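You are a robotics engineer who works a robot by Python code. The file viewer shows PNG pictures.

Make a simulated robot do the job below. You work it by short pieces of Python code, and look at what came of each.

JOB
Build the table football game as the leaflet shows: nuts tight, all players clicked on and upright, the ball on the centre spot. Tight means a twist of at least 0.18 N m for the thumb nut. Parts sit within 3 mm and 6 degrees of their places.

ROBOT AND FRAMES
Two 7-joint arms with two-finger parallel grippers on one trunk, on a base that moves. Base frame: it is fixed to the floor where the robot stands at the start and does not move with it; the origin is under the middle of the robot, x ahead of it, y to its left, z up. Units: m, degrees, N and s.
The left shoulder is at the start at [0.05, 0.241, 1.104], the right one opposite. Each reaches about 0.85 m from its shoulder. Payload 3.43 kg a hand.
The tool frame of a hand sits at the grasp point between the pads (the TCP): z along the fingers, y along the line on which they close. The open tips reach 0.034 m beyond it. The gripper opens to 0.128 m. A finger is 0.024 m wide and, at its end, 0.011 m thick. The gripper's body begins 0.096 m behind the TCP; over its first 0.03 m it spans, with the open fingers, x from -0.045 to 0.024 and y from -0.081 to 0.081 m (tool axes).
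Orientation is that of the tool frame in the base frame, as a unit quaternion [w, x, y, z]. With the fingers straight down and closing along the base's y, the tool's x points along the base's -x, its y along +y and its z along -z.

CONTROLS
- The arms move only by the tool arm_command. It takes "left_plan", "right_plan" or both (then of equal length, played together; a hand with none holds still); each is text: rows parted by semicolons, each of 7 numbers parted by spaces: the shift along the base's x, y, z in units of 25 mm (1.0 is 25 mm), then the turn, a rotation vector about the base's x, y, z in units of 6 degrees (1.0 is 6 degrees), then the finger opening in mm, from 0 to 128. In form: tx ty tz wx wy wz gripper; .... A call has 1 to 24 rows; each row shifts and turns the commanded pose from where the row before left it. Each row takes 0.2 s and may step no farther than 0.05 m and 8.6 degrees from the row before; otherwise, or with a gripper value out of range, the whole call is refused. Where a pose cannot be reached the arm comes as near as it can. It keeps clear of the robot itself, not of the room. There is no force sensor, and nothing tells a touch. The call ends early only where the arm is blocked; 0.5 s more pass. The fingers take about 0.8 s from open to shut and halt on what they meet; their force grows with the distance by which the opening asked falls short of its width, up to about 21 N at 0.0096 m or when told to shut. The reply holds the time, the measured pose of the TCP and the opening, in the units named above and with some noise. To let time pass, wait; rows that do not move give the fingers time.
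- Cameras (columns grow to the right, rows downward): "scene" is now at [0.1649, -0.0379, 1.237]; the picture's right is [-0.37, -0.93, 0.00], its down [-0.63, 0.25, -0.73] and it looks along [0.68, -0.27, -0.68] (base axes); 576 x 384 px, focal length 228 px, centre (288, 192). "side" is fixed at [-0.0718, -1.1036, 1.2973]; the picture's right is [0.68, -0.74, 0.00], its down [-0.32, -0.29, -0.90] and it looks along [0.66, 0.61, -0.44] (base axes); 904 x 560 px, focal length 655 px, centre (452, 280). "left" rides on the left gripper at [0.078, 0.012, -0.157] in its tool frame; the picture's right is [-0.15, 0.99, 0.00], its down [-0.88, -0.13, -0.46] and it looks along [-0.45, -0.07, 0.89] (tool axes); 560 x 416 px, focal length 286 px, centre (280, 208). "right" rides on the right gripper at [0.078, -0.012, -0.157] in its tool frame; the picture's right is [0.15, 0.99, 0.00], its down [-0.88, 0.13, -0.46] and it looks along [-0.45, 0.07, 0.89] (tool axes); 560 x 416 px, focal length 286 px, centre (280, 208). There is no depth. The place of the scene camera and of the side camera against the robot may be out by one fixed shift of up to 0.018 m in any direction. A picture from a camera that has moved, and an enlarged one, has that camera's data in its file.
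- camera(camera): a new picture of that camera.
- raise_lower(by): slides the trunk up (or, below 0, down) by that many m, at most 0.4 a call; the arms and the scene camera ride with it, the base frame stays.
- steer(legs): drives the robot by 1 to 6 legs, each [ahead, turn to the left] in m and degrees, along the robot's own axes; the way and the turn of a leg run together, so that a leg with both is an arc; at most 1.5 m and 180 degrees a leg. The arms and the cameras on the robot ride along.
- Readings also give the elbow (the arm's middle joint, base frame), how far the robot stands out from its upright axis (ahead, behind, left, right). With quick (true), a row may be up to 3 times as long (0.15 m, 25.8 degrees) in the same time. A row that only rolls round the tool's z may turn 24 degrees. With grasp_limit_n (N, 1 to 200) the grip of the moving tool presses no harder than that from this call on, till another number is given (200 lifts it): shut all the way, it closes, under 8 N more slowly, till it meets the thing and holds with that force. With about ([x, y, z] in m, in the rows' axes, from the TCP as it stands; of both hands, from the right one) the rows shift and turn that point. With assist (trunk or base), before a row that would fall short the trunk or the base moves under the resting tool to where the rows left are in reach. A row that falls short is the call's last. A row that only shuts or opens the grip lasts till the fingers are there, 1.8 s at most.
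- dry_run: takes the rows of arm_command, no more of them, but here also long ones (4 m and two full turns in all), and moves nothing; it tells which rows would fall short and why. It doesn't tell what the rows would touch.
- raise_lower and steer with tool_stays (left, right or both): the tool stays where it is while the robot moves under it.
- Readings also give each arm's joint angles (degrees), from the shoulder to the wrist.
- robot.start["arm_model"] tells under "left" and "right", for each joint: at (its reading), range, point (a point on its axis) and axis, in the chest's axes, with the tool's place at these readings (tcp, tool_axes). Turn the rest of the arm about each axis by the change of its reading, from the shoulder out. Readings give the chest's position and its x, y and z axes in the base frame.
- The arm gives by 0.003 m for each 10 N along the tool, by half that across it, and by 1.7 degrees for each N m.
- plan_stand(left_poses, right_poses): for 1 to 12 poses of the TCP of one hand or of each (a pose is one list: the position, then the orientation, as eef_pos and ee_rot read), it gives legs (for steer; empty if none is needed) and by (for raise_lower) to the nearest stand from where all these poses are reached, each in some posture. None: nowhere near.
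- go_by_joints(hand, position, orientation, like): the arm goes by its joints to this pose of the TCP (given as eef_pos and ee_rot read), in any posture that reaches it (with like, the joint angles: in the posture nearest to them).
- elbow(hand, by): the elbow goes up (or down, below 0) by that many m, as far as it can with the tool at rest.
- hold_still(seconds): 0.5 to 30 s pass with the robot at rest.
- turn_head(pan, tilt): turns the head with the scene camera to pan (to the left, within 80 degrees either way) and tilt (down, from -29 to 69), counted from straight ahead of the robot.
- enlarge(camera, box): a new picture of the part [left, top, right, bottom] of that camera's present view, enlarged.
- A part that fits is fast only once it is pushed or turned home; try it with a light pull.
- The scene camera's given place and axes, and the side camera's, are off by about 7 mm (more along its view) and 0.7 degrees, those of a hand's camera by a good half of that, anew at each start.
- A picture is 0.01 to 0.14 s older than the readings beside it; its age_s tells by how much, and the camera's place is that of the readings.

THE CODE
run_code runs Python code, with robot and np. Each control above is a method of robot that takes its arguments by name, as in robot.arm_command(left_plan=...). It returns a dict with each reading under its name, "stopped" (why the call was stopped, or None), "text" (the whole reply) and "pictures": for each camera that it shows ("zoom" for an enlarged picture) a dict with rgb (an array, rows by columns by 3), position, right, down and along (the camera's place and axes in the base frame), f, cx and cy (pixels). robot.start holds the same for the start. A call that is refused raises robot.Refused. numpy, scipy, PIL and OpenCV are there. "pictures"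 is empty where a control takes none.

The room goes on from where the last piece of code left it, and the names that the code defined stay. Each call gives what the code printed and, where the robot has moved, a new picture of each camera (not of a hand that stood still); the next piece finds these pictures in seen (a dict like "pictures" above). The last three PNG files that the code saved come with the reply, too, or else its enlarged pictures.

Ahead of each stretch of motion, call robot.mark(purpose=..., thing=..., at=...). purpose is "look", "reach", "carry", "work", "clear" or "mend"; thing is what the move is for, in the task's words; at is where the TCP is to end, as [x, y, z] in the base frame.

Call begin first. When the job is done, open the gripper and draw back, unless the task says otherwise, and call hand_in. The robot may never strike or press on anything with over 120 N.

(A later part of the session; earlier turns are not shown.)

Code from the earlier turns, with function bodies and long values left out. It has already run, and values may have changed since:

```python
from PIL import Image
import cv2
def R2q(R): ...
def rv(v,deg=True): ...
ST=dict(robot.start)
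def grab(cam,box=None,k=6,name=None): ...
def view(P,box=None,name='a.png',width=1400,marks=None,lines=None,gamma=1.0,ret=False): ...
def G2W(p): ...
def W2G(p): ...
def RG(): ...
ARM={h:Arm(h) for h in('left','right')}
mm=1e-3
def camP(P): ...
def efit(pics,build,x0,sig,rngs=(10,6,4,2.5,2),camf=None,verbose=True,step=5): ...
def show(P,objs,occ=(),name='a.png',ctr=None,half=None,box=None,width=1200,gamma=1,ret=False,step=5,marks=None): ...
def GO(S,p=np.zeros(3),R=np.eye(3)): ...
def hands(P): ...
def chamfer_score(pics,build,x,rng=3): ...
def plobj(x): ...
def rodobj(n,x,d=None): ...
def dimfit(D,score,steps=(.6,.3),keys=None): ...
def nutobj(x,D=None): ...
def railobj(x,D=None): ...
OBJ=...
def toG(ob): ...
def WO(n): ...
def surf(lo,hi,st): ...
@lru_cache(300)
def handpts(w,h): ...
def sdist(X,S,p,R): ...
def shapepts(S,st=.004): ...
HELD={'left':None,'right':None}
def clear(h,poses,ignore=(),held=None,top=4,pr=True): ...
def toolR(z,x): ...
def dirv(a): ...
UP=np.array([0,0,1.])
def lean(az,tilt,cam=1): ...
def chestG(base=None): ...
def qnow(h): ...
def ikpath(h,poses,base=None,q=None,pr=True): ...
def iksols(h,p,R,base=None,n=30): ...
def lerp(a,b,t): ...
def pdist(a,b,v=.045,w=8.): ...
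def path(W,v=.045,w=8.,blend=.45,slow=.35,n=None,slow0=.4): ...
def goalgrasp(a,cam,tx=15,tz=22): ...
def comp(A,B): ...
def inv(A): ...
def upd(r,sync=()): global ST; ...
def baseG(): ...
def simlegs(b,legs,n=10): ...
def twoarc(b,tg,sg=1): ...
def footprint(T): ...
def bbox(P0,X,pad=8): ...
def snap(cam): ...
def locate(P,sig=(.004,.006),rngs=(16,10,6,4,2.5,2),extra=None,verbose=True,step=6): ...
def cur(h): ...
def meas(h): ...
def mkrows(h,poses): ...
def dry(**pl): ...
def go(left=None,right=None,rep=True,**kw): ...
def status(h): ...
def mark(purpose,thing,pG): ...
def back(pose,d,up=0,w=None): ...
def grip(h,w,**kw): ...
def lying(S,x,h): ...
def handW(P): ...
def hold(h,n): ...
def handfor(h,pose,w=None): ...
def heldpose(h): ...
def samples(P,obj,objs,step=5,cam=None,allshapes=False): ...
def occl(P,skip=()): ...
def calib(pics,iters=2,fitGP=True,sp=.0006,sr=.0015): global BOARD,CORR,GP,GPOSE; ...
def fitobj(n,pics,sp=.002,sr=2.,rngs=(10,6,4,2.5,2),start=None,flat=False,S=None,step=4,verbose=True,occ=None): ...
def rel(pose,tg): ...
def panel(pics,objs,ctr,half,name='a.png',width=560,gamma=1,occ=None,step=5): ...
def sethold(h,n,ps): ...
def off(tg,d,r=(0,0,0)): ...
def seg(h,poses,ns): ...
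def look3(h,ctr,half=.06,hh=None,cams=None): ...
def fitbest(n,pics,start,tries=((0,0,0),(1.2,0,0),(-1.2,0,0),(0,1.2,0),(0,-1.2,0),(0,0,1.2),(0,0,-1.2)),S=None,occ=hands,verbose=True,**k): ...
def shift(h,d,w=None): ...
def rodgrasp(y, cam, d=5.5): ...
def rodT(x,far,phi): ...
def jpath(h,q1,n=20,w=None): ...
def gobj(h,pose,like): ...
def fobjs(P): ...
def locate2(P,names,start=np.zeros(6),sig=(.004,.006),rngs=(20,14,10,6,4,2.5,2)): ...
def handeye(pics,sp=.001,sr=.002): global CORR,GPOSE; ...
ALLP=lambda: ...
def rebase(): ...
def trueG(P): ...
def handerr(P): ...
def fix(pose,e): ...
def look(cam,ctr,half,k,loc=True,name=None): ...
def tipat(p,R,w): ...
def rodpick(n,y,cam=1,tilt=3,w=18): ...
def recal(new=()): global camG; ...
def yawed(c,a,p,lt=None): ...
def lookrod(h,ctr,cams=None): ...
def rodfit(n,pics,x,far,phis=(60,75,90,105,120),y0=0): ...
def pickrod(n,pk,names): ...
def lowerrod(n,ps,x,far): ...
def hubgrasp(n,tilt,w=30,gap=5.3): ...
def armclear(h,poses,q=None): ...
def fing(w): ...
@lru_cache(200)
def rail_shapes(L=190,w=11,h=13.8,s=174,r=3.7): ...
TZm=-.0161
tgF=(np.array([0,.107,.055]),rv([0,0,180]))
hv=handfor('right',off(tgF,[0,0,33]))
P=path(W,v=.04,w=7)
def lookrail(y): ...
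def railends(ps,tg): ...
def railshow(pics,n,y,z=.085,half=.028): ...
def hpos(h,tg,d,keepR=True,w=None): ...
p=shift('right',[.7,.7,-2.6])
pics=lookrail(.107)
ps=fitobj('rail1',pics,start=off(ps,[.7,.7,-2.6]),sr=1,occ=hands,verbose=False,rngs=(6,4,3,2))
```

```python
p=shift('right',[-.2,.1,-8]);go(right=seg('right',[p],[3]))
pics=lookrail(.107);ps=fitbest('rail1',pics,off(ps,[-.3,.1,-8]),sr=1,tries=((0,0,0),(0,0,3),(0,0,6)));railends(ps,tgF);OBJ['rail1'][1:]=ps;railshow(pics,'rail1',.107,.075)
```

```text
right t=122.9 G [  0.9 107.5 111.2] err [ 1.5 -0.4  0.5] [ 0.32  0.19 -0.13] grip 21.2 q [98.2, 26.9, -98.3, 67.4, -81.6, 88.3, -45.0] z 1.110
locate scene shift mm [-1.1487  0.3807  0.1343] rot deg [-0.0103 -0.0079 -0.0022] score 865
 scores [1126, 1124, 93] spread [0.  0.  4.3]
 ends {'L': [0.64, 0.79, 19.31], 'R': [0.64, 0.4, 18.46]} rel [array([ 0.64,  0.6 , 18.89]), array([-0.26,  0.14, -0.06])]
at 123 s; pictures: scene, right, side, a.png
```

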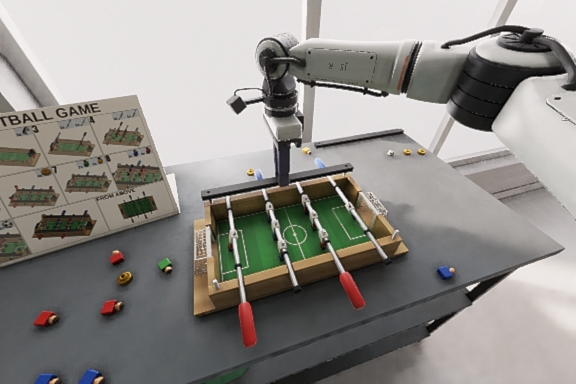

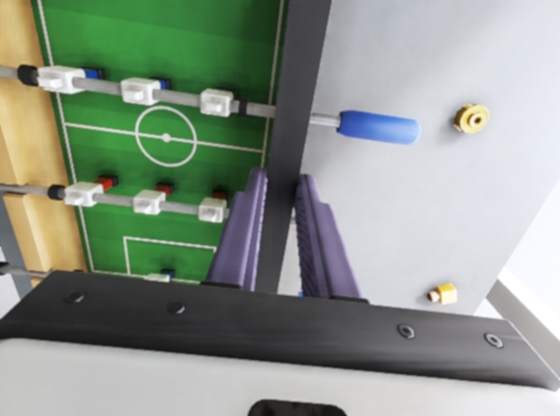

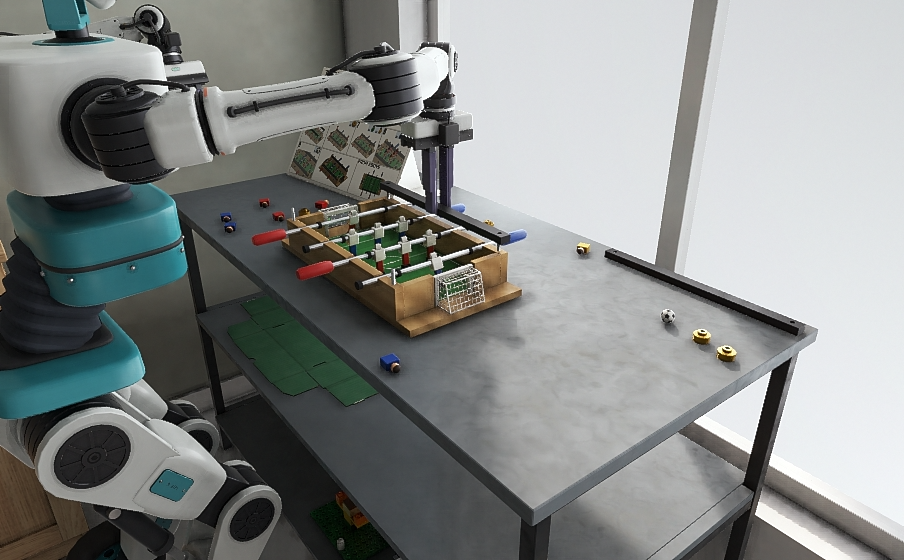

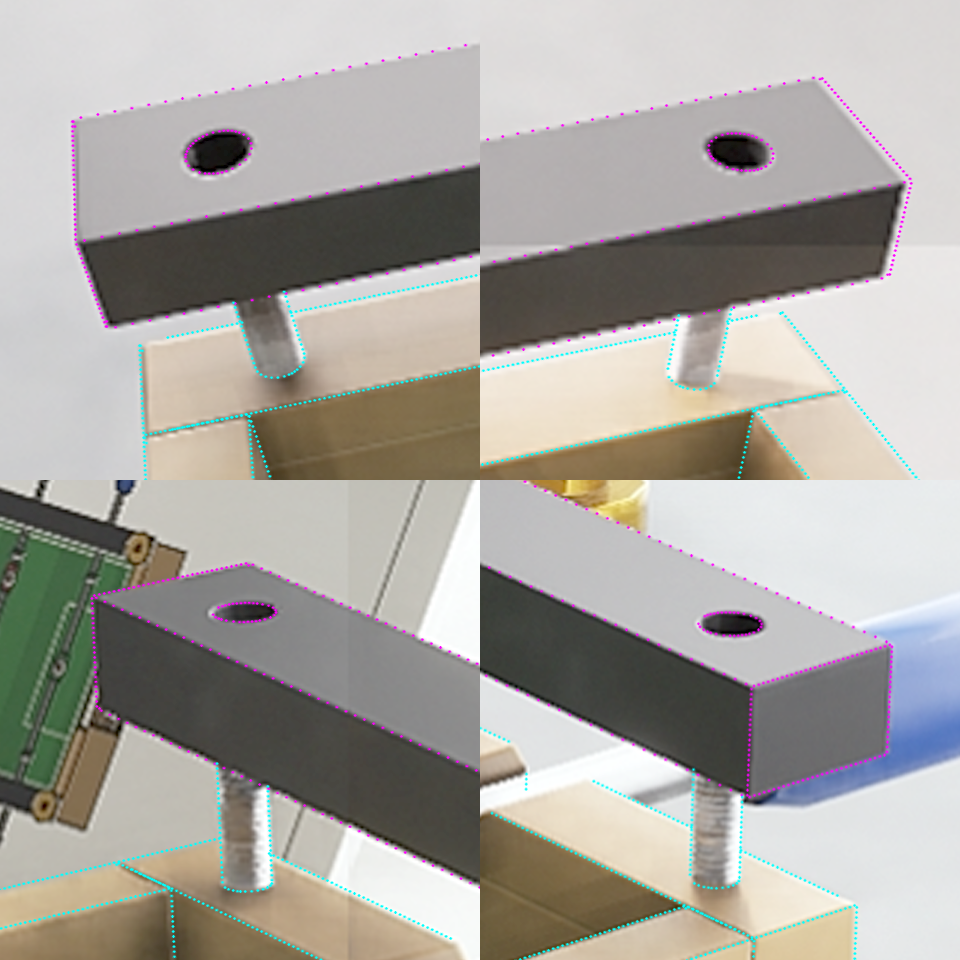

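```python
p=shift('right',[-.7,-.7,-19.3]);mark('carry','rail',p[0]);go(right=seg('right',[lerp(cur('right'),p,.8),p,p],[3,2,1]))
pics=lookrail(.107);ps=fitbest('rail1',pics,tgF,sr=1,tries=((0,0,0),(0,0,2),(0,0,4)));railends(ps,tgF);OBJ['rail1'][1:]=ps;railshow(pics,'rail1',.107,.07)
```

```text
right t=124.2 G [ -0.3 106.6  91.9] err [ 1.  -0.6  0.5] [ 0.26 -0.06 -0.05] grip 21.2 q [97.1, 26.9, -98.7, 67.9, -82.3, 87.1, -44.5] z 1.104
locate scene shift mm [-1.0396  0.2142  0.2255] rot deg [ 0.0055  0.0012 -0.0147] score 646
 scores [1105, 1105, 1104] spread [0. 0. 0.]
 ends {'L': [-0.88, 0.28, -0.2], 'R': [-0.88, -0.38, 0.11]} rel [array([-0.88, -0.05, -0.05]), array([-0.24, -0.05, -0.11])]
at 124 s; pictures: scene, right, side, a.png
```

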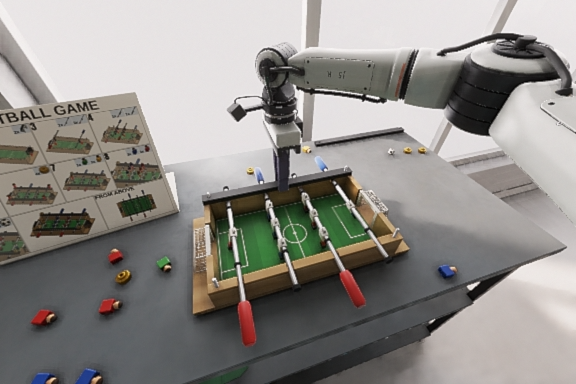

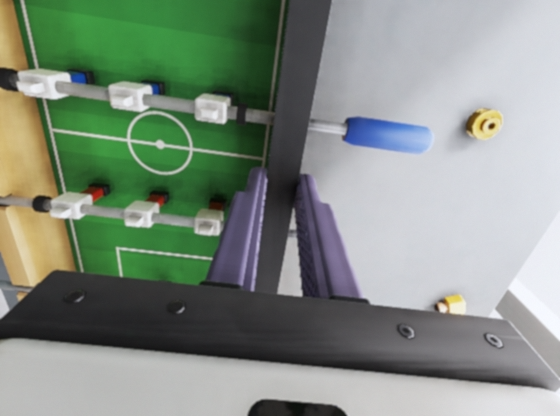

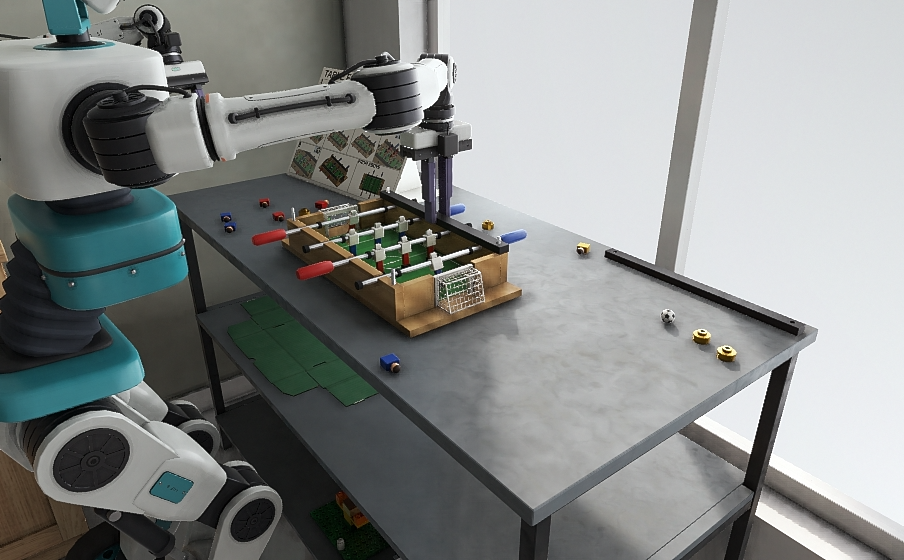

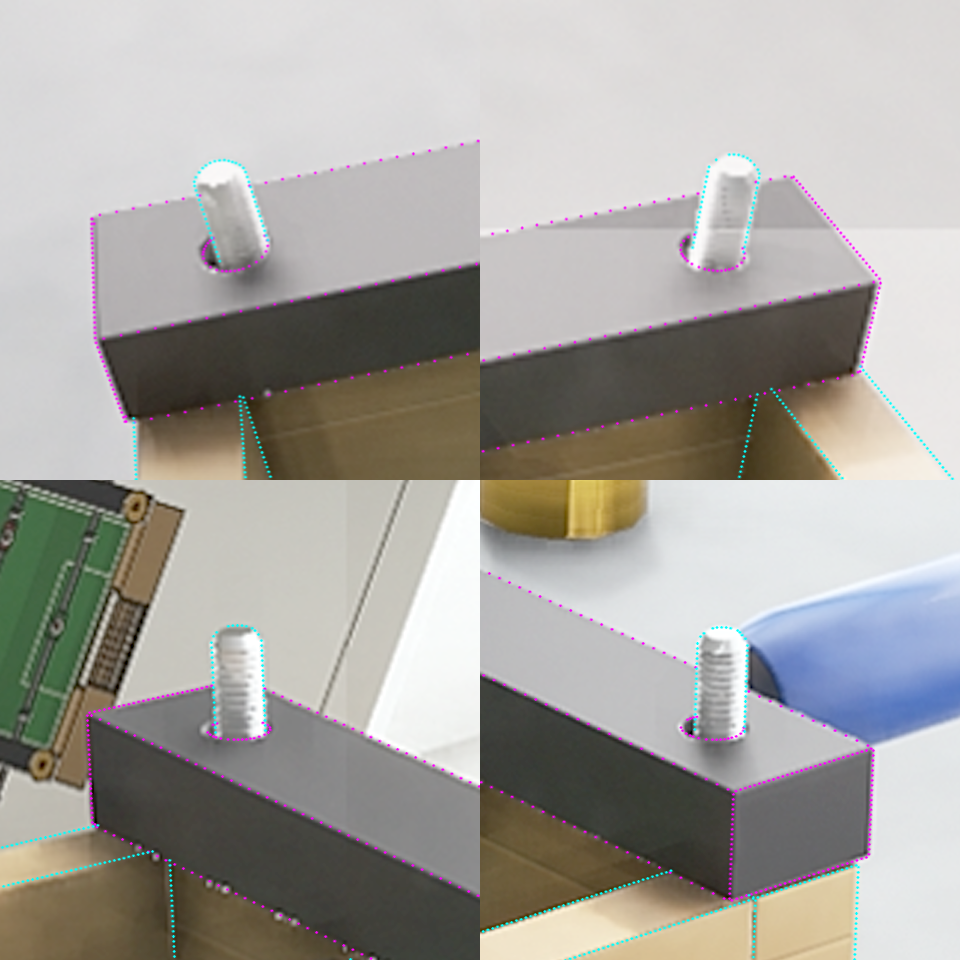

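```python
print(np.degrees(ARM['right'].lim).round(0).tolist(),np.degrees(ARM['left'].lim).round(0).tolist())
def railgrasp(al,az,w=40,n='rail2'):
    R=rv([al,0,0])@toolR(-UP,dirv(az));p=OBJ[n][1]*[1,1,0]+[0,0,TZm+.0025+np.sin(np.radians(al))*(.011+.011)];return tipat(p,R,w)
print(railgrasp(10,180)[1][:,2])
for b in((370,-512,170),(380,-505,180),(330,-520,160),(300,-520,160),(300,-512,170)):
    for zt in(1.10,1.05):
        out=[]
        for al in(0,4,7,10,13,16):
            g=railgrasp(al,180);s=iksols('right',g[0],g[1],(*b,zt),n=8);out.append((al,len(s),int(s[0][3]) if s else None))
        print(b,zt,out)
g=railgrasp(12,180);print(iksols('right',g[0],g[1],(370,-512,170,1.06),n=30))
print(robot.plan_stand(right_poses=[list(G2W(g[0]))+list(R2q(RG()@g[1]))])['text'])
Image.fromarray(np.zeros((8,8,3),np.uint8)).save('a.png')
```

```text
[[-66.0, 170.0], [-23.0, 147.0], [-147.0, 147.0], [2.0, 144.0], [-164.0, 164.0], [-115.0, 115.0], [-172.0, 172.0]] [[-66.0, 170.0], [-23.0, 147.0], [-147.0, 147.0], [2.0, 144.0], [-164.0, 164.0], [-115.0, 115.0], [-172.0, 172.0]]
[ 0.      0.1736 -0.9848]
(370, -512, 170) 1.1 [(0, 0, None), (4, 0, None), (7, 6, 20), (10, 7, 35), (13, 7, 44), (16, 7, 52)]
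(370, -512, 170) 1.05 [(0, 0, None), (4, 0, None), (7, 6, 23), (10, 6, 36), (13, 6, 45), (16, 7, 53)]
(380, -505, 180) 1.1 [(0, 0, None), (4, 0, None), (7, 6, 19), (10, 5, 35), (13, 7, 44), (16, 7, 51)]
(380, -505, 180) 1.05 [(0, 0, None), (4, 0, None), (7, 5, 23), (10, 6, 36), (13, 8, 45), (16, 8, 52)]
(330, -520, 160) 1.1 [(0, 0, None), (4, 0, None), (7, 0, None), (10, 5, 26), (13, 6, 37), (16, 6, 46)]
(330, -520, 160) 1.05 [(0, 0, None), (4, 0, None), (7, 0, None), (10, 7, 27), (13, 7, 39), (16, 6, 47)]
(300, -520, 160) 1.1 [(0, 0, None), (4, 0, None), (7, 0, None), (10, 5, 23), (13, 7, 36), (16, 6, 45)]
(300, -520, 160) 1.05 [(0, 0, None), (4, 0, None), (7, 0, None), (10, 7, 25), (13, 7, 38), (16, 6, 46)]
(300, -512, 170) 1.1 [(0, 0, None), (4, 0, None), (7, 0, None), (10, 7, 29), (13, 6, 39), (16, 6, 48)]
(300, -512, 170) 1.05 [(0, 0, None), (4, 0, None), (7, 0, None), (10, 5, 31), (13, 6, 41), (16, 6, 49)]
[array([ 46., 105., -77.,  43., -64.,  66., -73.]), array([ 160.,  108., -110.,   43.,   39.,  -94.,  101.]), array([ 43., 105., -77.,  43., 118., -66., 107.]), array([ 40.,  64.,  76.,  43., -26., -97.,  78.]), array([  8., 108., -70.,  43., -31.,  58., -81.]), array([ 105.,   62.,   98.,   43., -105.,  -70.,   66.]), array([ -57.,   75.,   77.,   43., -113.,   85.,  -72.]), array([155.,  68., 110.,  43.,   9.,  56., -96.]), array([ -50.,  116.,  -75.,   43., -137.,  -60.,   72.]), array([  93.,   62.,   93.,   43.,   90.,   76., -115.]), array([  66.,   62.,   84.,   43.,  122.,   88., -112.]), array([ -40.,  114.,  -73.,   43.,   29.,   58., -103.]), array([ 72.,  62.,  86.,  43., -65., -86.,  67.]), array([  9., 108., -70.,  43., 148., -58.,  99.]), array([105., 104., -97.,  43.,  79., -81., 109.])]
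legs: [[0.0, -74.1], [1.092, 0.0], [0.0, 164.1]]
by: 0.0
at 124 s; pictures: scene, side, a.png
```

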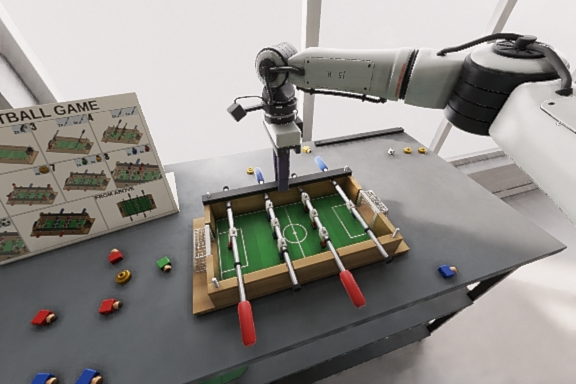

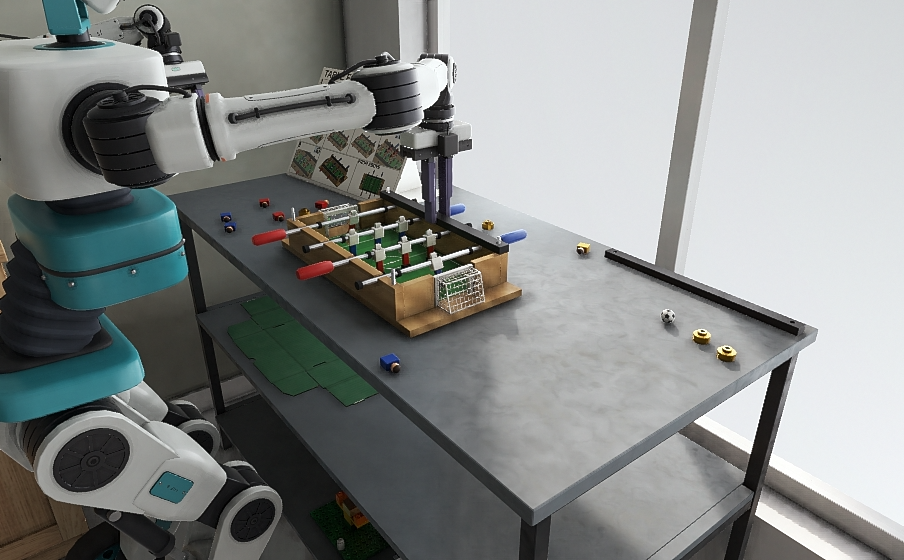

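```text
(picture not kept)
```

```python
c=shift('right',[.6,0,-.4]);o=(c[0],c[1],40)
Wr=[o,back(o,.06),(np.array([.075,-.08,.19]),toolR(-UP,dirv(100)),45)]
Pr=path(Wr);cl=cur('left');Wl=[cl,(np.array([-.45,-.04,.17]),toolR(-UP,dirv(70)),45)];Pl=path(Wl,n=len(Pr))
HELD['right']=None
clear('right',Pr,ignore=('rail1',));clear('left',Pl)
for h,P in(('right',Pr),('left',Pl)):
    Q,E=ikpath(h,P);cc,Rc=chestG();print(h,'elbow',((cc+Rc@ARM[h].fk(Q[-1],True)[3][3])*1e3).round())
b=baseG();print(b)
def arcleg(R,d): return [round(abs(R*np.radians(d)),4),d]
legs=[[-.13,0],arcleg(.07,-92),[.34,0],[.07,8]]
T=simlegs(b,legs);print(T[9::10].round(1),footprint(T))
def ptpath(T,a,l): return np.array([[x+a*np.cos(np.radians(t))-l*np.sin(np.radians(t)),y+a*np.sin(np.radians(t))+l*np.cos(np.radians(t))] for x,y,t in T])
for nm,(a,l) in dict(lk=(210,190),ls=(100,250),lr=(-280,200),rr=(-280,-200)).items():
    X=ptpath(T,a,l);print(nm,'maxY',X[:,1].max().round(),'minX',X[:,0].min().round())
Image.fromarray(np.zeros((8,8,3),np.uint8)).save('a.png')
```

```text
clear right ['fing-r3 27@0', 'fing-b3 28@0', 'fing-board 29@0']
 clear left []
 ik right maxerr 0.0@1 end [113.  57. -94. 117. -72.  98.  55.] min j4 67 j7 -45..55 j6 90..98
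right elbow [ 336. -221.  379.]
 ik left maxerr 0.0@12 end [103.  52. -90.  97. -80.  99.  21.] min j4 97 j7 -51..21 j6 89..99
left elbow [-628. -277.  355.]
(np.float64(-133.67897664100826), np.float64(-483.62939726697823), np.float64(95.0905338819163))
[[-122.1 -613.1   95.1]
 [ -56.1 -536.9    3.1]
 [ 283.4 -518.6    3.1]
 [ 352.8 -510.    11.1]] (np.float64(-245.39352261495242), np.float64(-440.38642698364043))
lk maxY -273.0 minX -340.0
ls maxY -245.0 minX -390.0
lr maxY -334.0 minX -440.0
rr maxY -733.0 minX -325.0
at 124 s; pictures: a.png
```

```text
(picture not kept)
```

```python
mark('clear','rail',Wr[-1][0]);go(right=[c,o],rep=False);go(right=Pr,left=Pl)
OBJ['rail1'][1:]=tgF
mark('look','free floor beside the table',cur('right')[0]);r=robot.turn_head(pan=-80,tilt=45);upd(r)
print((W2G(ST['left_elbow'])*1e3).round(),(W2G(ST['right_elbow'])*1e3).round(),ST['stands out'])
```

```text
left t=128.3 G [-450.2  -39.5  170.9] err [-0.2  0.5  0.9] [-0.24 -0.09  0.02] grip 45.4 q [111.3, 51.6, -101.1, 96.8, -76.0, 94.3, 19.5] z 1.105
 right t=128.3 G [ 75.5 -80.6 192.1] err [ 0.5 -0.6  2.1] [ 0.23  0.04 -0.05] grip 44.4 q [116.0, 57.2, -97.5, 116.9, -71.1, 96.4, 54.9] z 1.105
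[-625. -282.  378.] [ 338. -223.  389.] [0.561, 0.28, 0.539, 0.554]
at 130 s; pictures: scene, right, left, side
```

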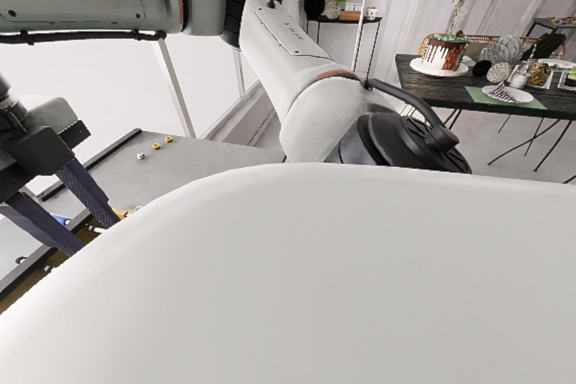

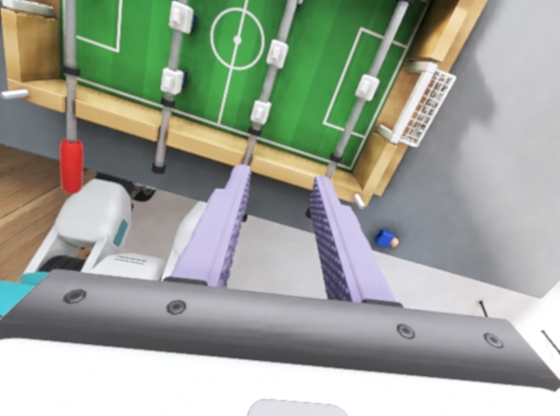

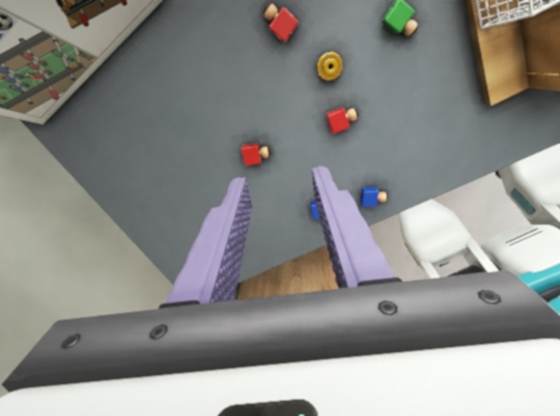

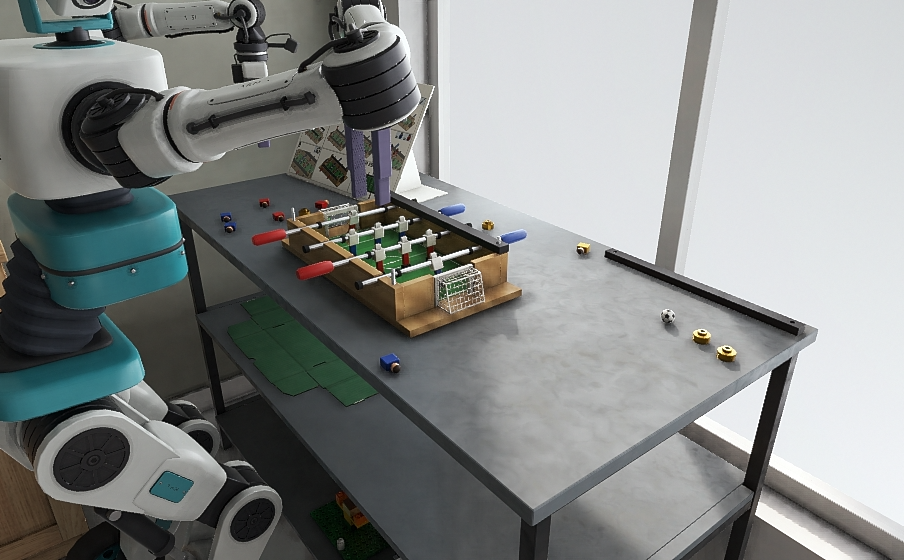

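```python
Pq=grab('scene',[300,0,576,200],3);view(Pq,None,'a.png',1200)
P0=snap('scene');o,R=camP(P0)
for nm,uv,z in(('corner near-left',(408,90),.75),('far-left',(396,54),.75),('edge right',(570,118),.75),('leg',(488,163),0),('leg2',(530,178),0),('leg3',(566,182),0)):
    d=R@np.array([(uv[0]-288)/228,(uv[1]-192)/228,1]);X=o+d*(z-o[2])/d[2];print(nm,(W2G(X)*1e3).round())
PL7=grab('left',[0,0,560,260],4,'L7')
```

```text
corner near-left [1343. -684.  -47.]
far-left [2066. -669.  -47.]
edge right [ 1180. -1331.   -47.]
leg [ 1944. -1654.  -797.]
leg2 [ 1807. -1913.  -797.]
leg3 [ 1823. -2164.  -797.]
at 130 s; pictures: a.png
```

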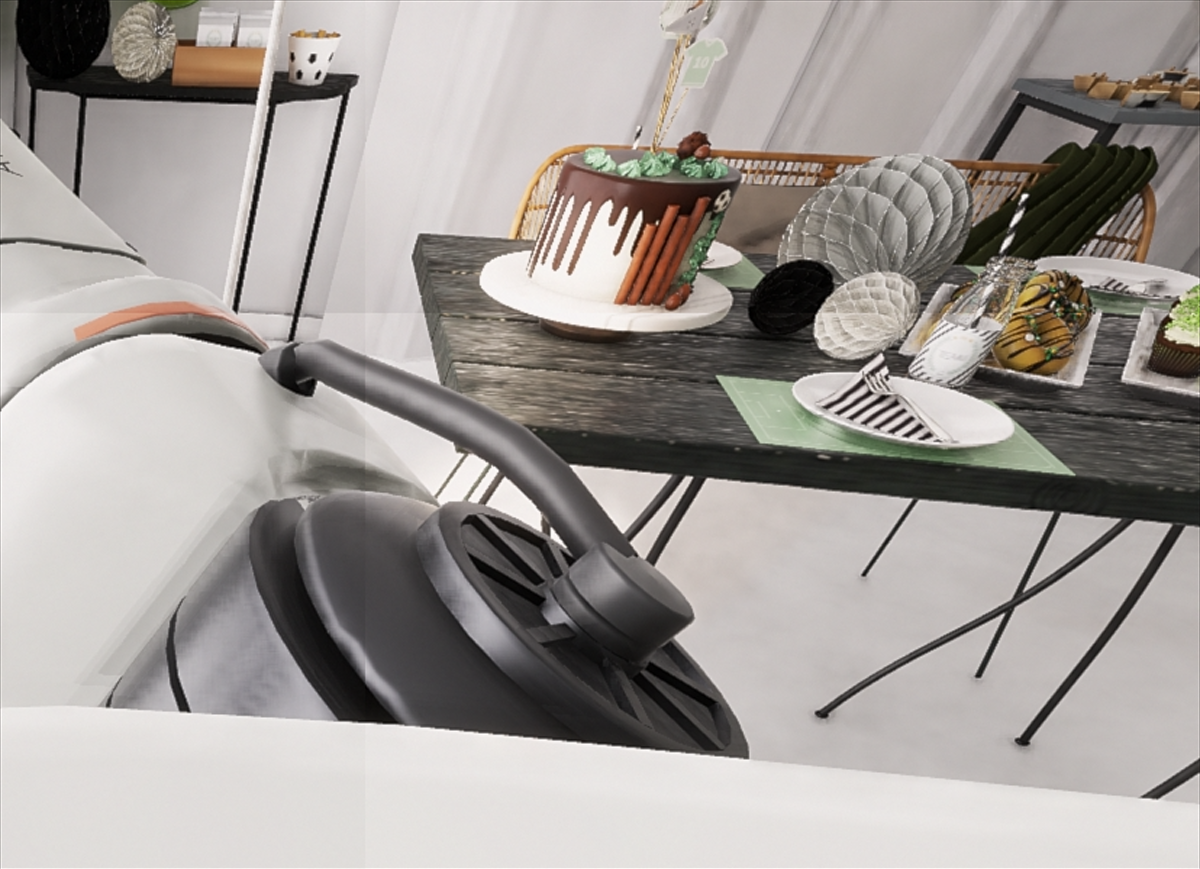

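```python
mark('reach','second rail',[.39,.372,.02]);r=robot.turn_head(pan=18,tilt=45);upd(r)
r=robot.steer(legs=[[-.13,0],arcleg(.07,-91.5)]);upd(r,('left','right'));print(r['text'][:300]);print(baseG(),ST['stands out'])
```

```text
t: 137.4
left_eef_pos: [0.3617, -0.643, 0.9684]
left_ee_rot: [0.002, -0.482, 0.876, 0.001]
left_grip_width: 0.0454
left_joint angles: [111.3, 51.5, -101.0, 96.9, -76.2, 94.5, 19.6]
left_elbow: [0.5841, -0.4472, 1.1765]
right_eef_pos: [-0.142, -0.49, 0.9893]
right_ee_rot: [0.001, -0.692, 0.722, 0.001
(np.float64(-55.97768280078319), np.float64(-538.2293875193127), np.float64(2.8423652466301568)) [0.561, 0.28, 0.539, 0.553]
at 137 s; pictures: scene, right, left, side
```

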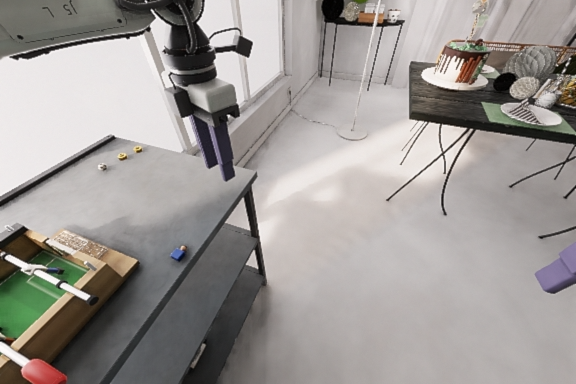

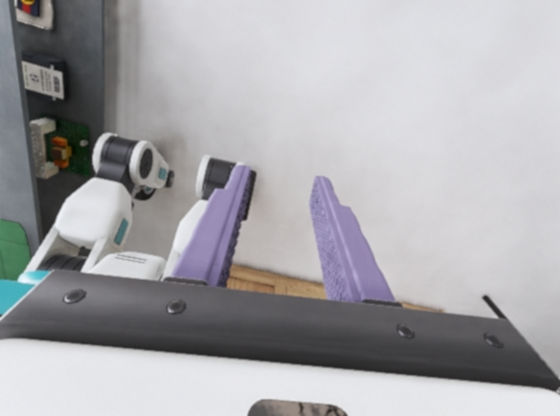

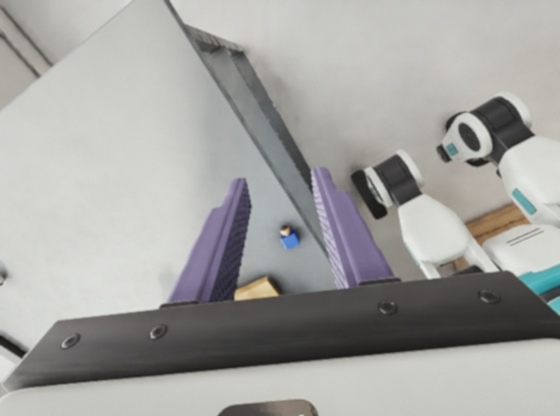

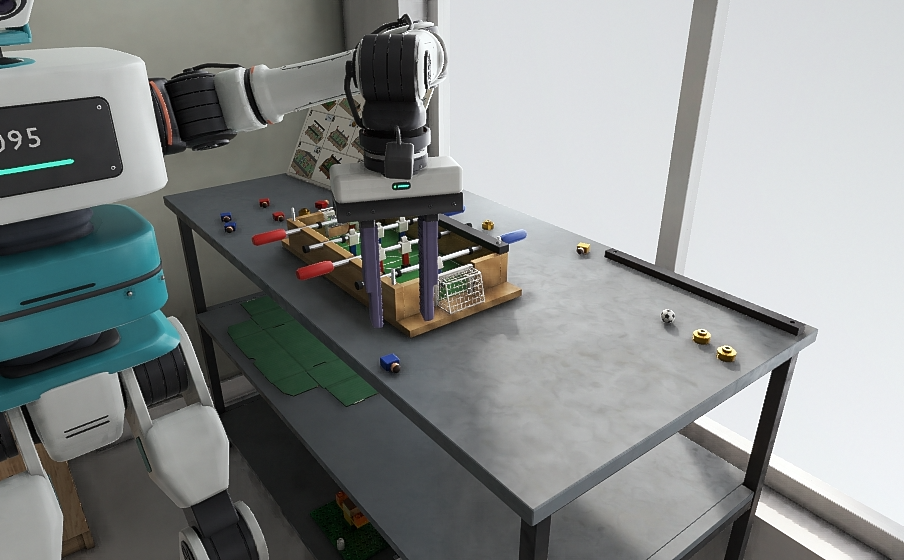

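```python
legs=[[.405,2.0]];T=simlegs(baseG(),legs);print(T[-1],footprint(T))
r=robot.steer(legs=legs);upd(r,('left','right'));print(baseG(),ST['stands out']);status('left')
```

```text
[ 348.0916 -511.091     4.8424] (np.float64(-253.54188277986907), np.float64(-305.751301159686))
(np.float64(355.94992564558964), np.float64(-509.6977314220631), np.float64(4.745048338101506)) [0.562, 0.28, 0.538, 0.554]
 left t=139.8 G [ 801.2 -197.6  171.3] err [0. 0. 0.] [0. 0. 0.] grip 45.4 q [111.3, 51.5, -101.0, 96.8, -76.1, 94.5, 19.6] z 1.105
at 140 s; pictures: scene, right, left, side
```

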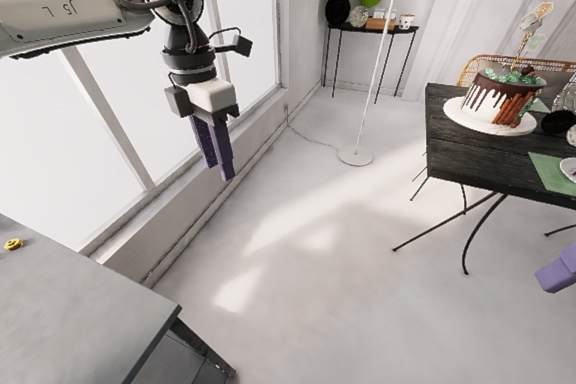

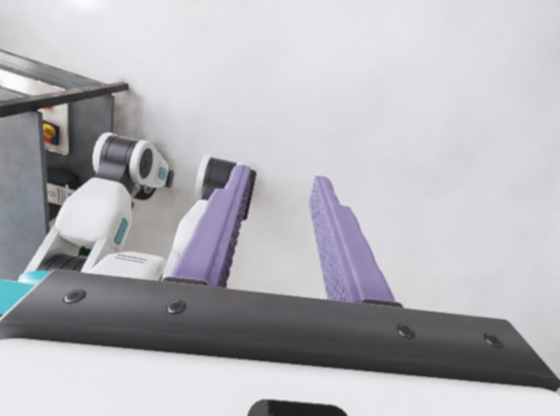

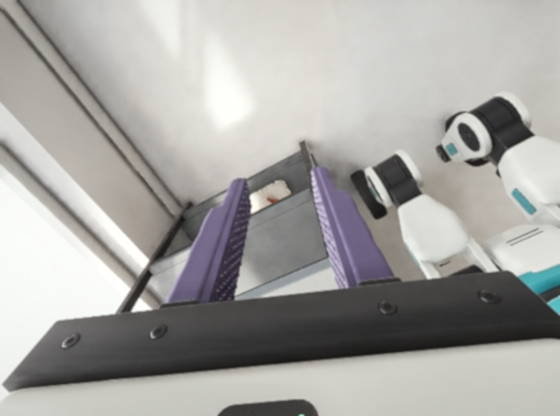

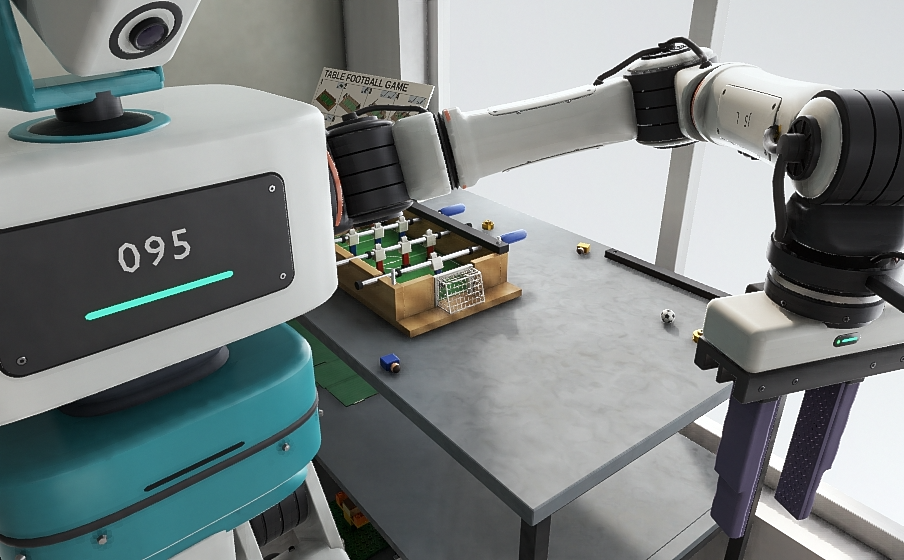

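```python
cl=cur('left');print(cl[1].round(2))
for al in(6,7,8,9,10):
    g=railgrasp(al,0,32);g=(g[0]+[0,0,.0005],g[1],32)
    hv=(g[0]+[.0,-.012,.04],rv([2,0,0])@g[1],40)
    W=[cl,(np.array([.58,.16,.14]),lerp(cl,g,.6)[1],44),(g[0]+[.02,-.04,.085],rv([3,0,0])@g[1],42),hv,g];P=path(W)
    print(al,len(P));Q,E=ikpath('left',P);dry(left=P)
clear('left',P);armclear('left',P);print([ (c.c*1e3).round() for c in OBJ['room'][0]])
Image.fromarray(np.zeros((8,8,3),np.uint8)).save('a.png')
```

```text
[[ 0.94 -0.35 -0.01]
 [-0.35 -0.94  0.  ]
 [-0.01  0.   -1.  ]]
6 19
 ik left maxerr 0.4@18 end [  64.   88. -113.   11.  -42.   75.  -86.] min j4 11 j7 -86..19 j6 75..105
 dry: every row is in reach
7 19
 ik left maxerr 0.2@18 end [  75.   94. -108.   22.  -59.   72.  -80.] min j4 22 j7 -80..19 j6 72..105
 dry: every row is in reach
8 19
 ik left maxerr 0.1@18 end [  76.   97. -105.   27.  -65.   71.  -77.] min j4 27 j7 -77..19 j6 71..105
 dry: every row is in reach
9 19
 ik left maxerr 0.1@18 end [  76.   99. -103.   32.  -68.   69.  -74.] min j4 32 j7 -74..19 j6 69..105
 dry: every row is in reach
10 19
 ik left maxerr 0.0@18 end [  76.  101. -102.   36.  -70.   68.  -72.] min j4 36 j7 -72..19 j6 68..105
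 dry: every row is in reach
 clear left ['fing-table 2@18', 'fing-rail2 4@18']
 arm clear (np.float64(0.10455596303746754), 'room', 18)
[array([ -763., -1034.,   200.]), array([-1000.,  -300.,   350.]), array([700., 690., 350.])]
at 140 s; pictures: scene, side, a.png
```

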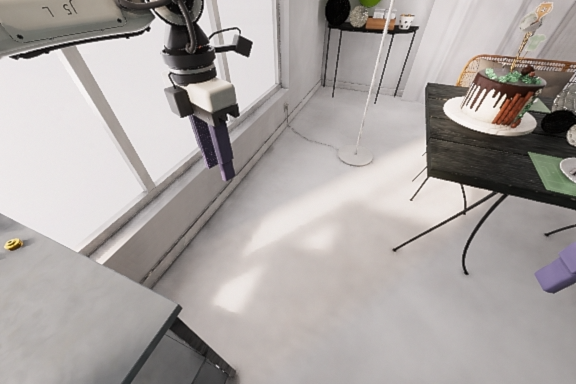

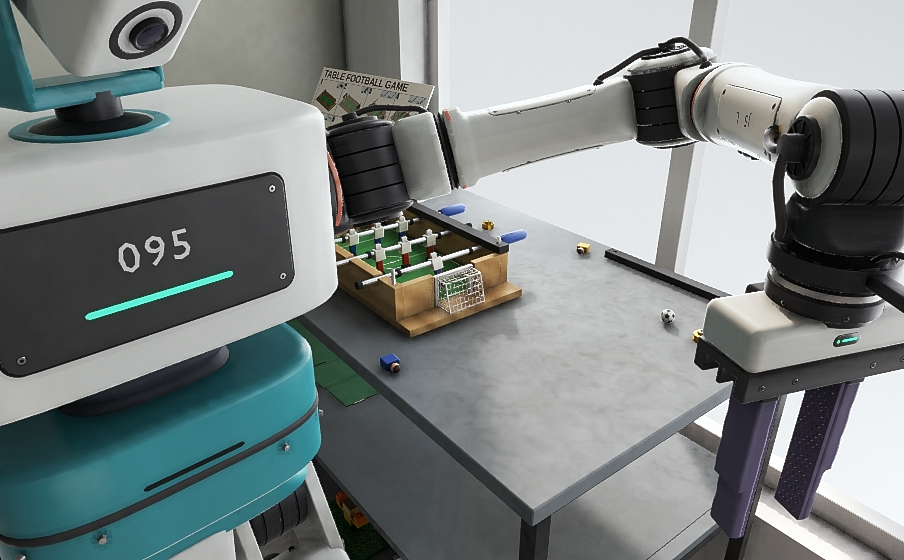

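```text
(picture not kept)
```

```python
g=railgrasp(7.5,0,32);g=(g[0]+[0,0,.0005],g[1],32);hv=back(g,.026,w=36)
W=[cl,(np.array([.58,.16,.14]),lerp(cl,g,.6)[1],44),(g[0]+[.015,-.03,.085],rv([2,0,0])@g[1],40),hv];P=path(W)
clear('left',P);mark('reach','second rail',g[0]);go(left=P+[P[-1]])
def tipof(pose): return pose[0]+pose[1][:,2]*.034
def fitfing(h,pics,sr=.3):
    w=ST[h+'_grip_width']*1e3;S=fing(w);p,R=cur(h)[:2]
    b=lambda x,P:([GO(S,p+x*mm,R)],[WO(n) for n in OBJ if n not in('room','leaflet','table')])
    R_=[]
    for x0 in([0,0,0],[1.2,0,0],[-1.2,0,0],[0,1.2,0],[0,-1.2,0],[0,0,1.2],[0,0,-1.2]):
        x=efit(pics,b,np.array(x0,float),[2,2,2],rngs=(8,6,4,3,2),verbose=False,step=4);R_.append((chamfer_score(pics,b,x),x))
    R_.sort(key=lambda t:-t[0]);print(' fing',[(round(s),x.round(1).tolist()) for s,x in R_[:3]]);return R_[0][1]
Pd=look('side',tipof(hv),.05,6);Ph=look('left',tipof(g),.06,3,loc=False)
panel([Pd,Ph],[GO(fing(ST['left_grip_width']*1e3),*cur('left')[:2]),WO('rail2')],tipof(hv),.04,occ=lambda P:[],width=700,gamma=.7)
```

```text
clear left ['fing-rail2 16@17', 'fing-table 28@17', 'body-room 48@17']
 left t=144.6 G [388.9 365.2  50.3] err [-1.2  0.6  1. ] [ 0.14  0.21 -0.19] grip 35.4 q [113.1, 99.9, -106.0, 29.5, -100.0, 82.6, -74.6] z 1.102
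at 145 s; pictures: scene, left, side, a.png
```

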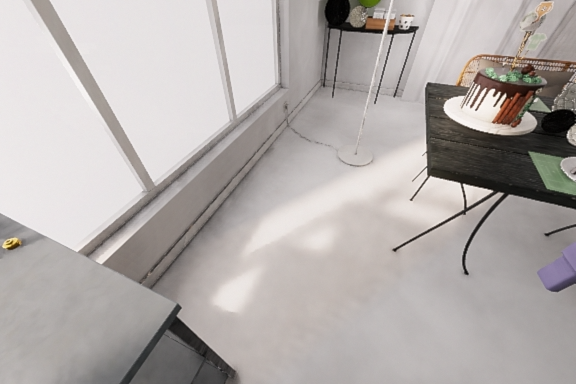

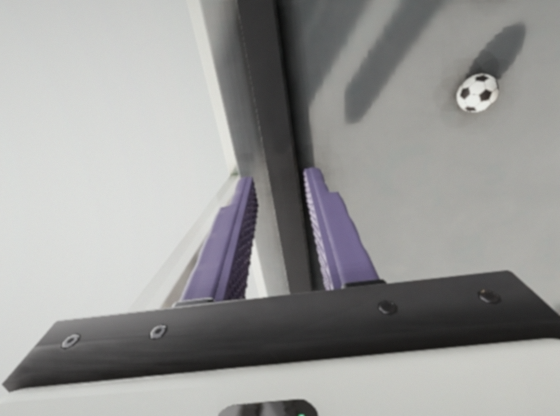

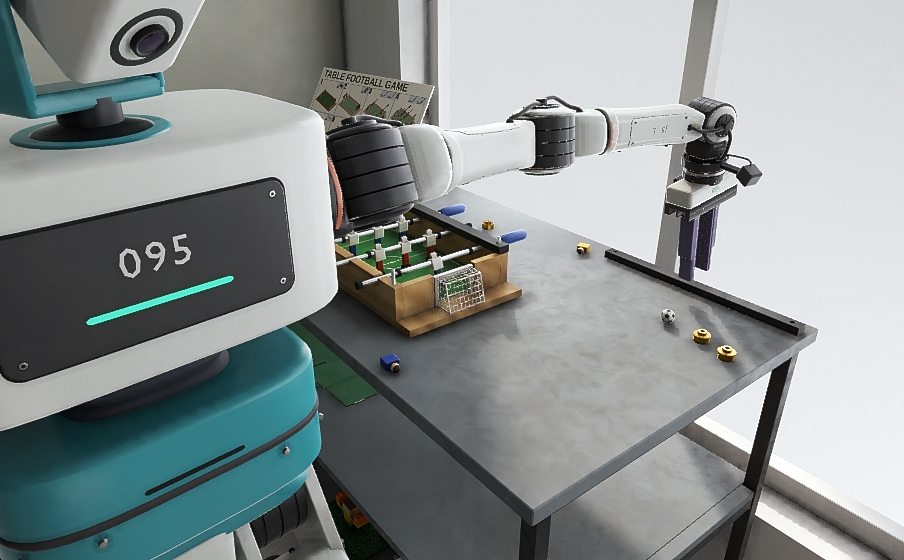

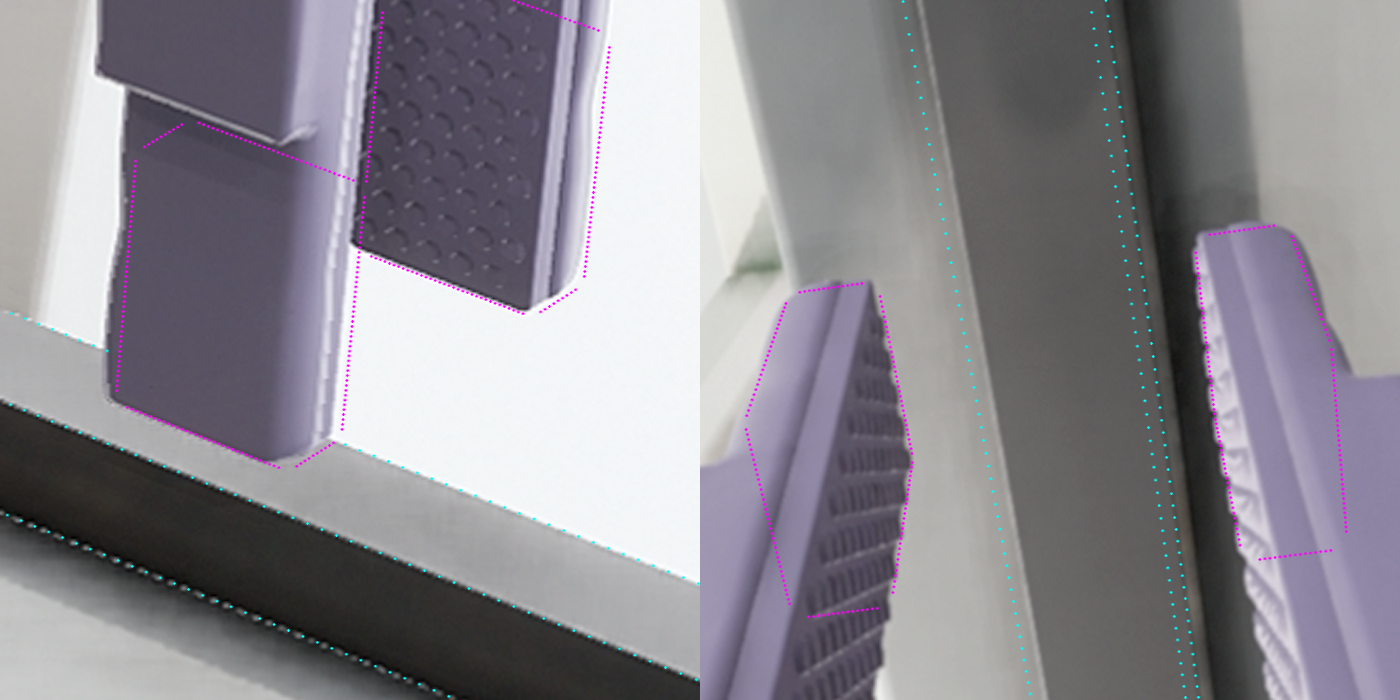

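```python
OBJ['rail2'][1]=np.array([.3907,.3712,-.0161])
g2=(g[0]+np.array([1.2,-1.4,-.3])*mm,g[1],31)
go(left=path([cur('left'),g2],v=.012)+[g2])
Pd=look('side',tipof(g2),.05,6);Ph=look('left',tipof(g2),.06,3,loc=False)
panel([Pd,Ph],[GO(fing(ST['left_grip_width']*1e3),*cur('left')[:2]),WO('rail2')],tipof(g2),.04,occ=lambda P:[],width=700,gamma=.7)
```

```text
left t=145.9 G [390.5 368.   24.5] err [-0.8  1.4  1.3] [ 0.34 -0.26 -0.22] grip 32.6 q [116.1, 98.4, -119.9, 25.8, -89.6, 77.3, -76.3] z 1.102
at 146 s; pictures: scene, left, side, a.png
```

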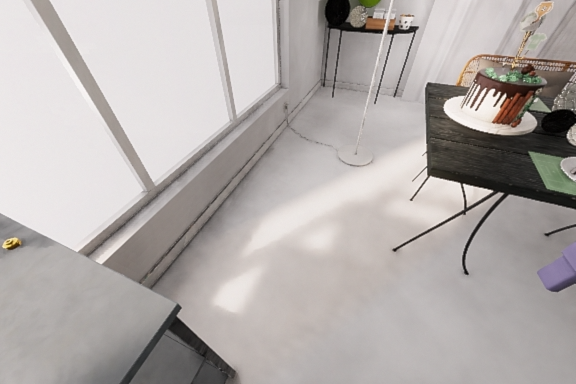

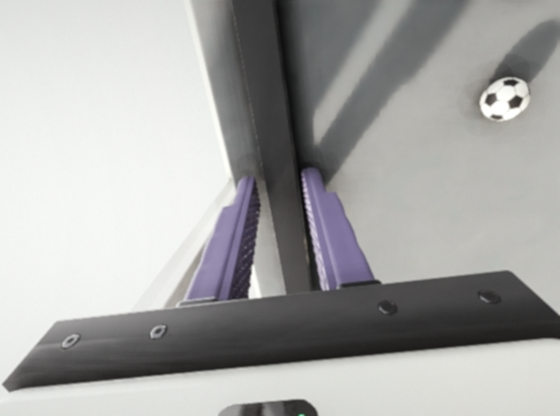

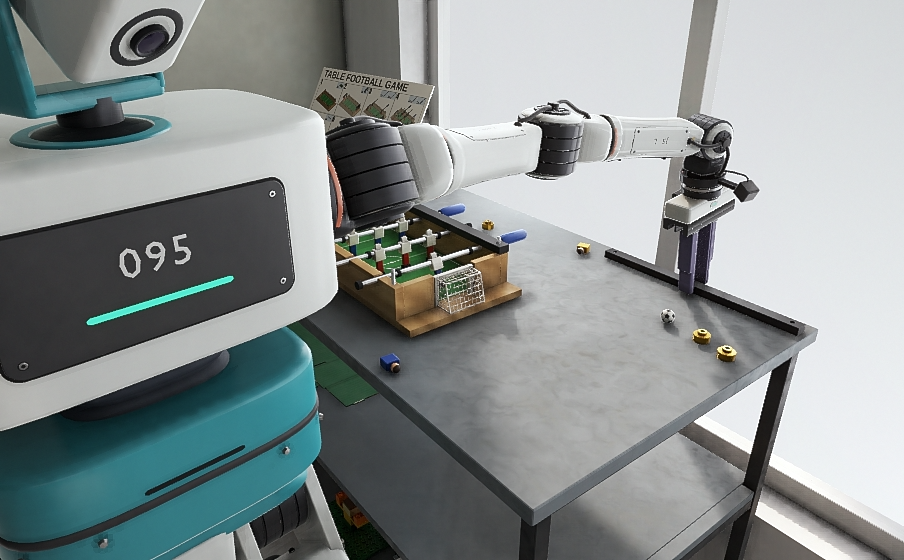

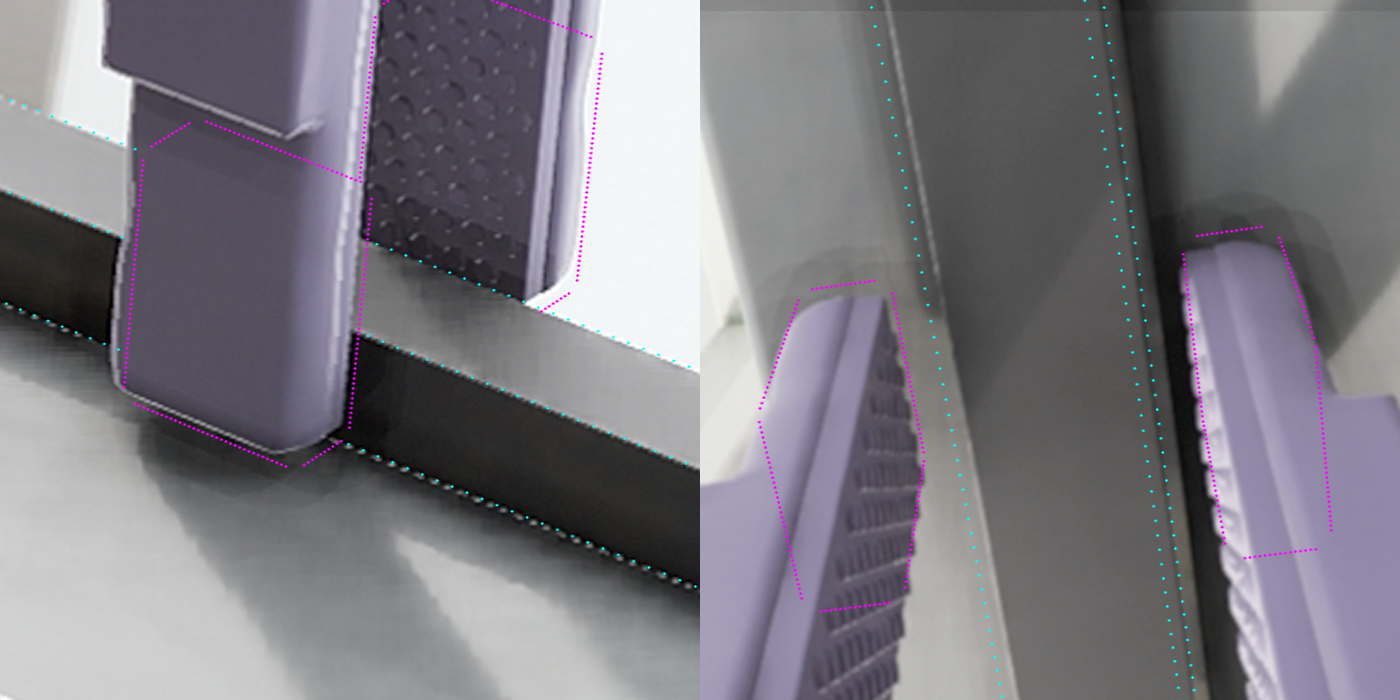

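```python
p=shift('left',[.6,-1.0,-1.6],25);go(left=[p,p],rep=False,grasp_limit_n=7);grip('left',0,grasp_limit_n=7);grip('left',0,grasp_limit_n=200)
Pd=look('side',[.39,.371,-.005],(.2,.1),6);Ph=look('left',tipof(g2),.06,3,loc=False)
ps=fitbest('rail2',[Pd],OBJ['rail2'][1:],sr=3,sp=.001,tries=((0,0,0),(0,0,1)));print(rel(ps,OBJ['rail2'][1:]))
panel([Pd,Ph],[GO(OBJ['rail2'][0],*ps)],tipof(g2),.04,occ=lambda P:[],width=700,gamma=.7)
```

```text
left t=147.6 G [390.9 366.2  22. ] err [-1.   0.7  0.4] [-0.32 -0.16 -0.13] grip 22.7 q [117.0, 97.3, -123.3, 24.2, -87.0, 77.3, -77.0] z 1.102
 left t=148.1 G [390.9 366.2  22. ] err [-1.   0.7  0.4] [-0.32 -0.16 -0.13] grip 21.9 q [117.0, 97.3, -123.2, 24.2, -87.1, 77.3, -77.0] z 1.102
 scores [566, 564] spread [0.  0.4]
(array([-1.2927,  0.6622, -0.5515]), array([ 0.7817,  0.0013, -0.0974]))
at 148 s; pictures: scene, left, side, a.png
```

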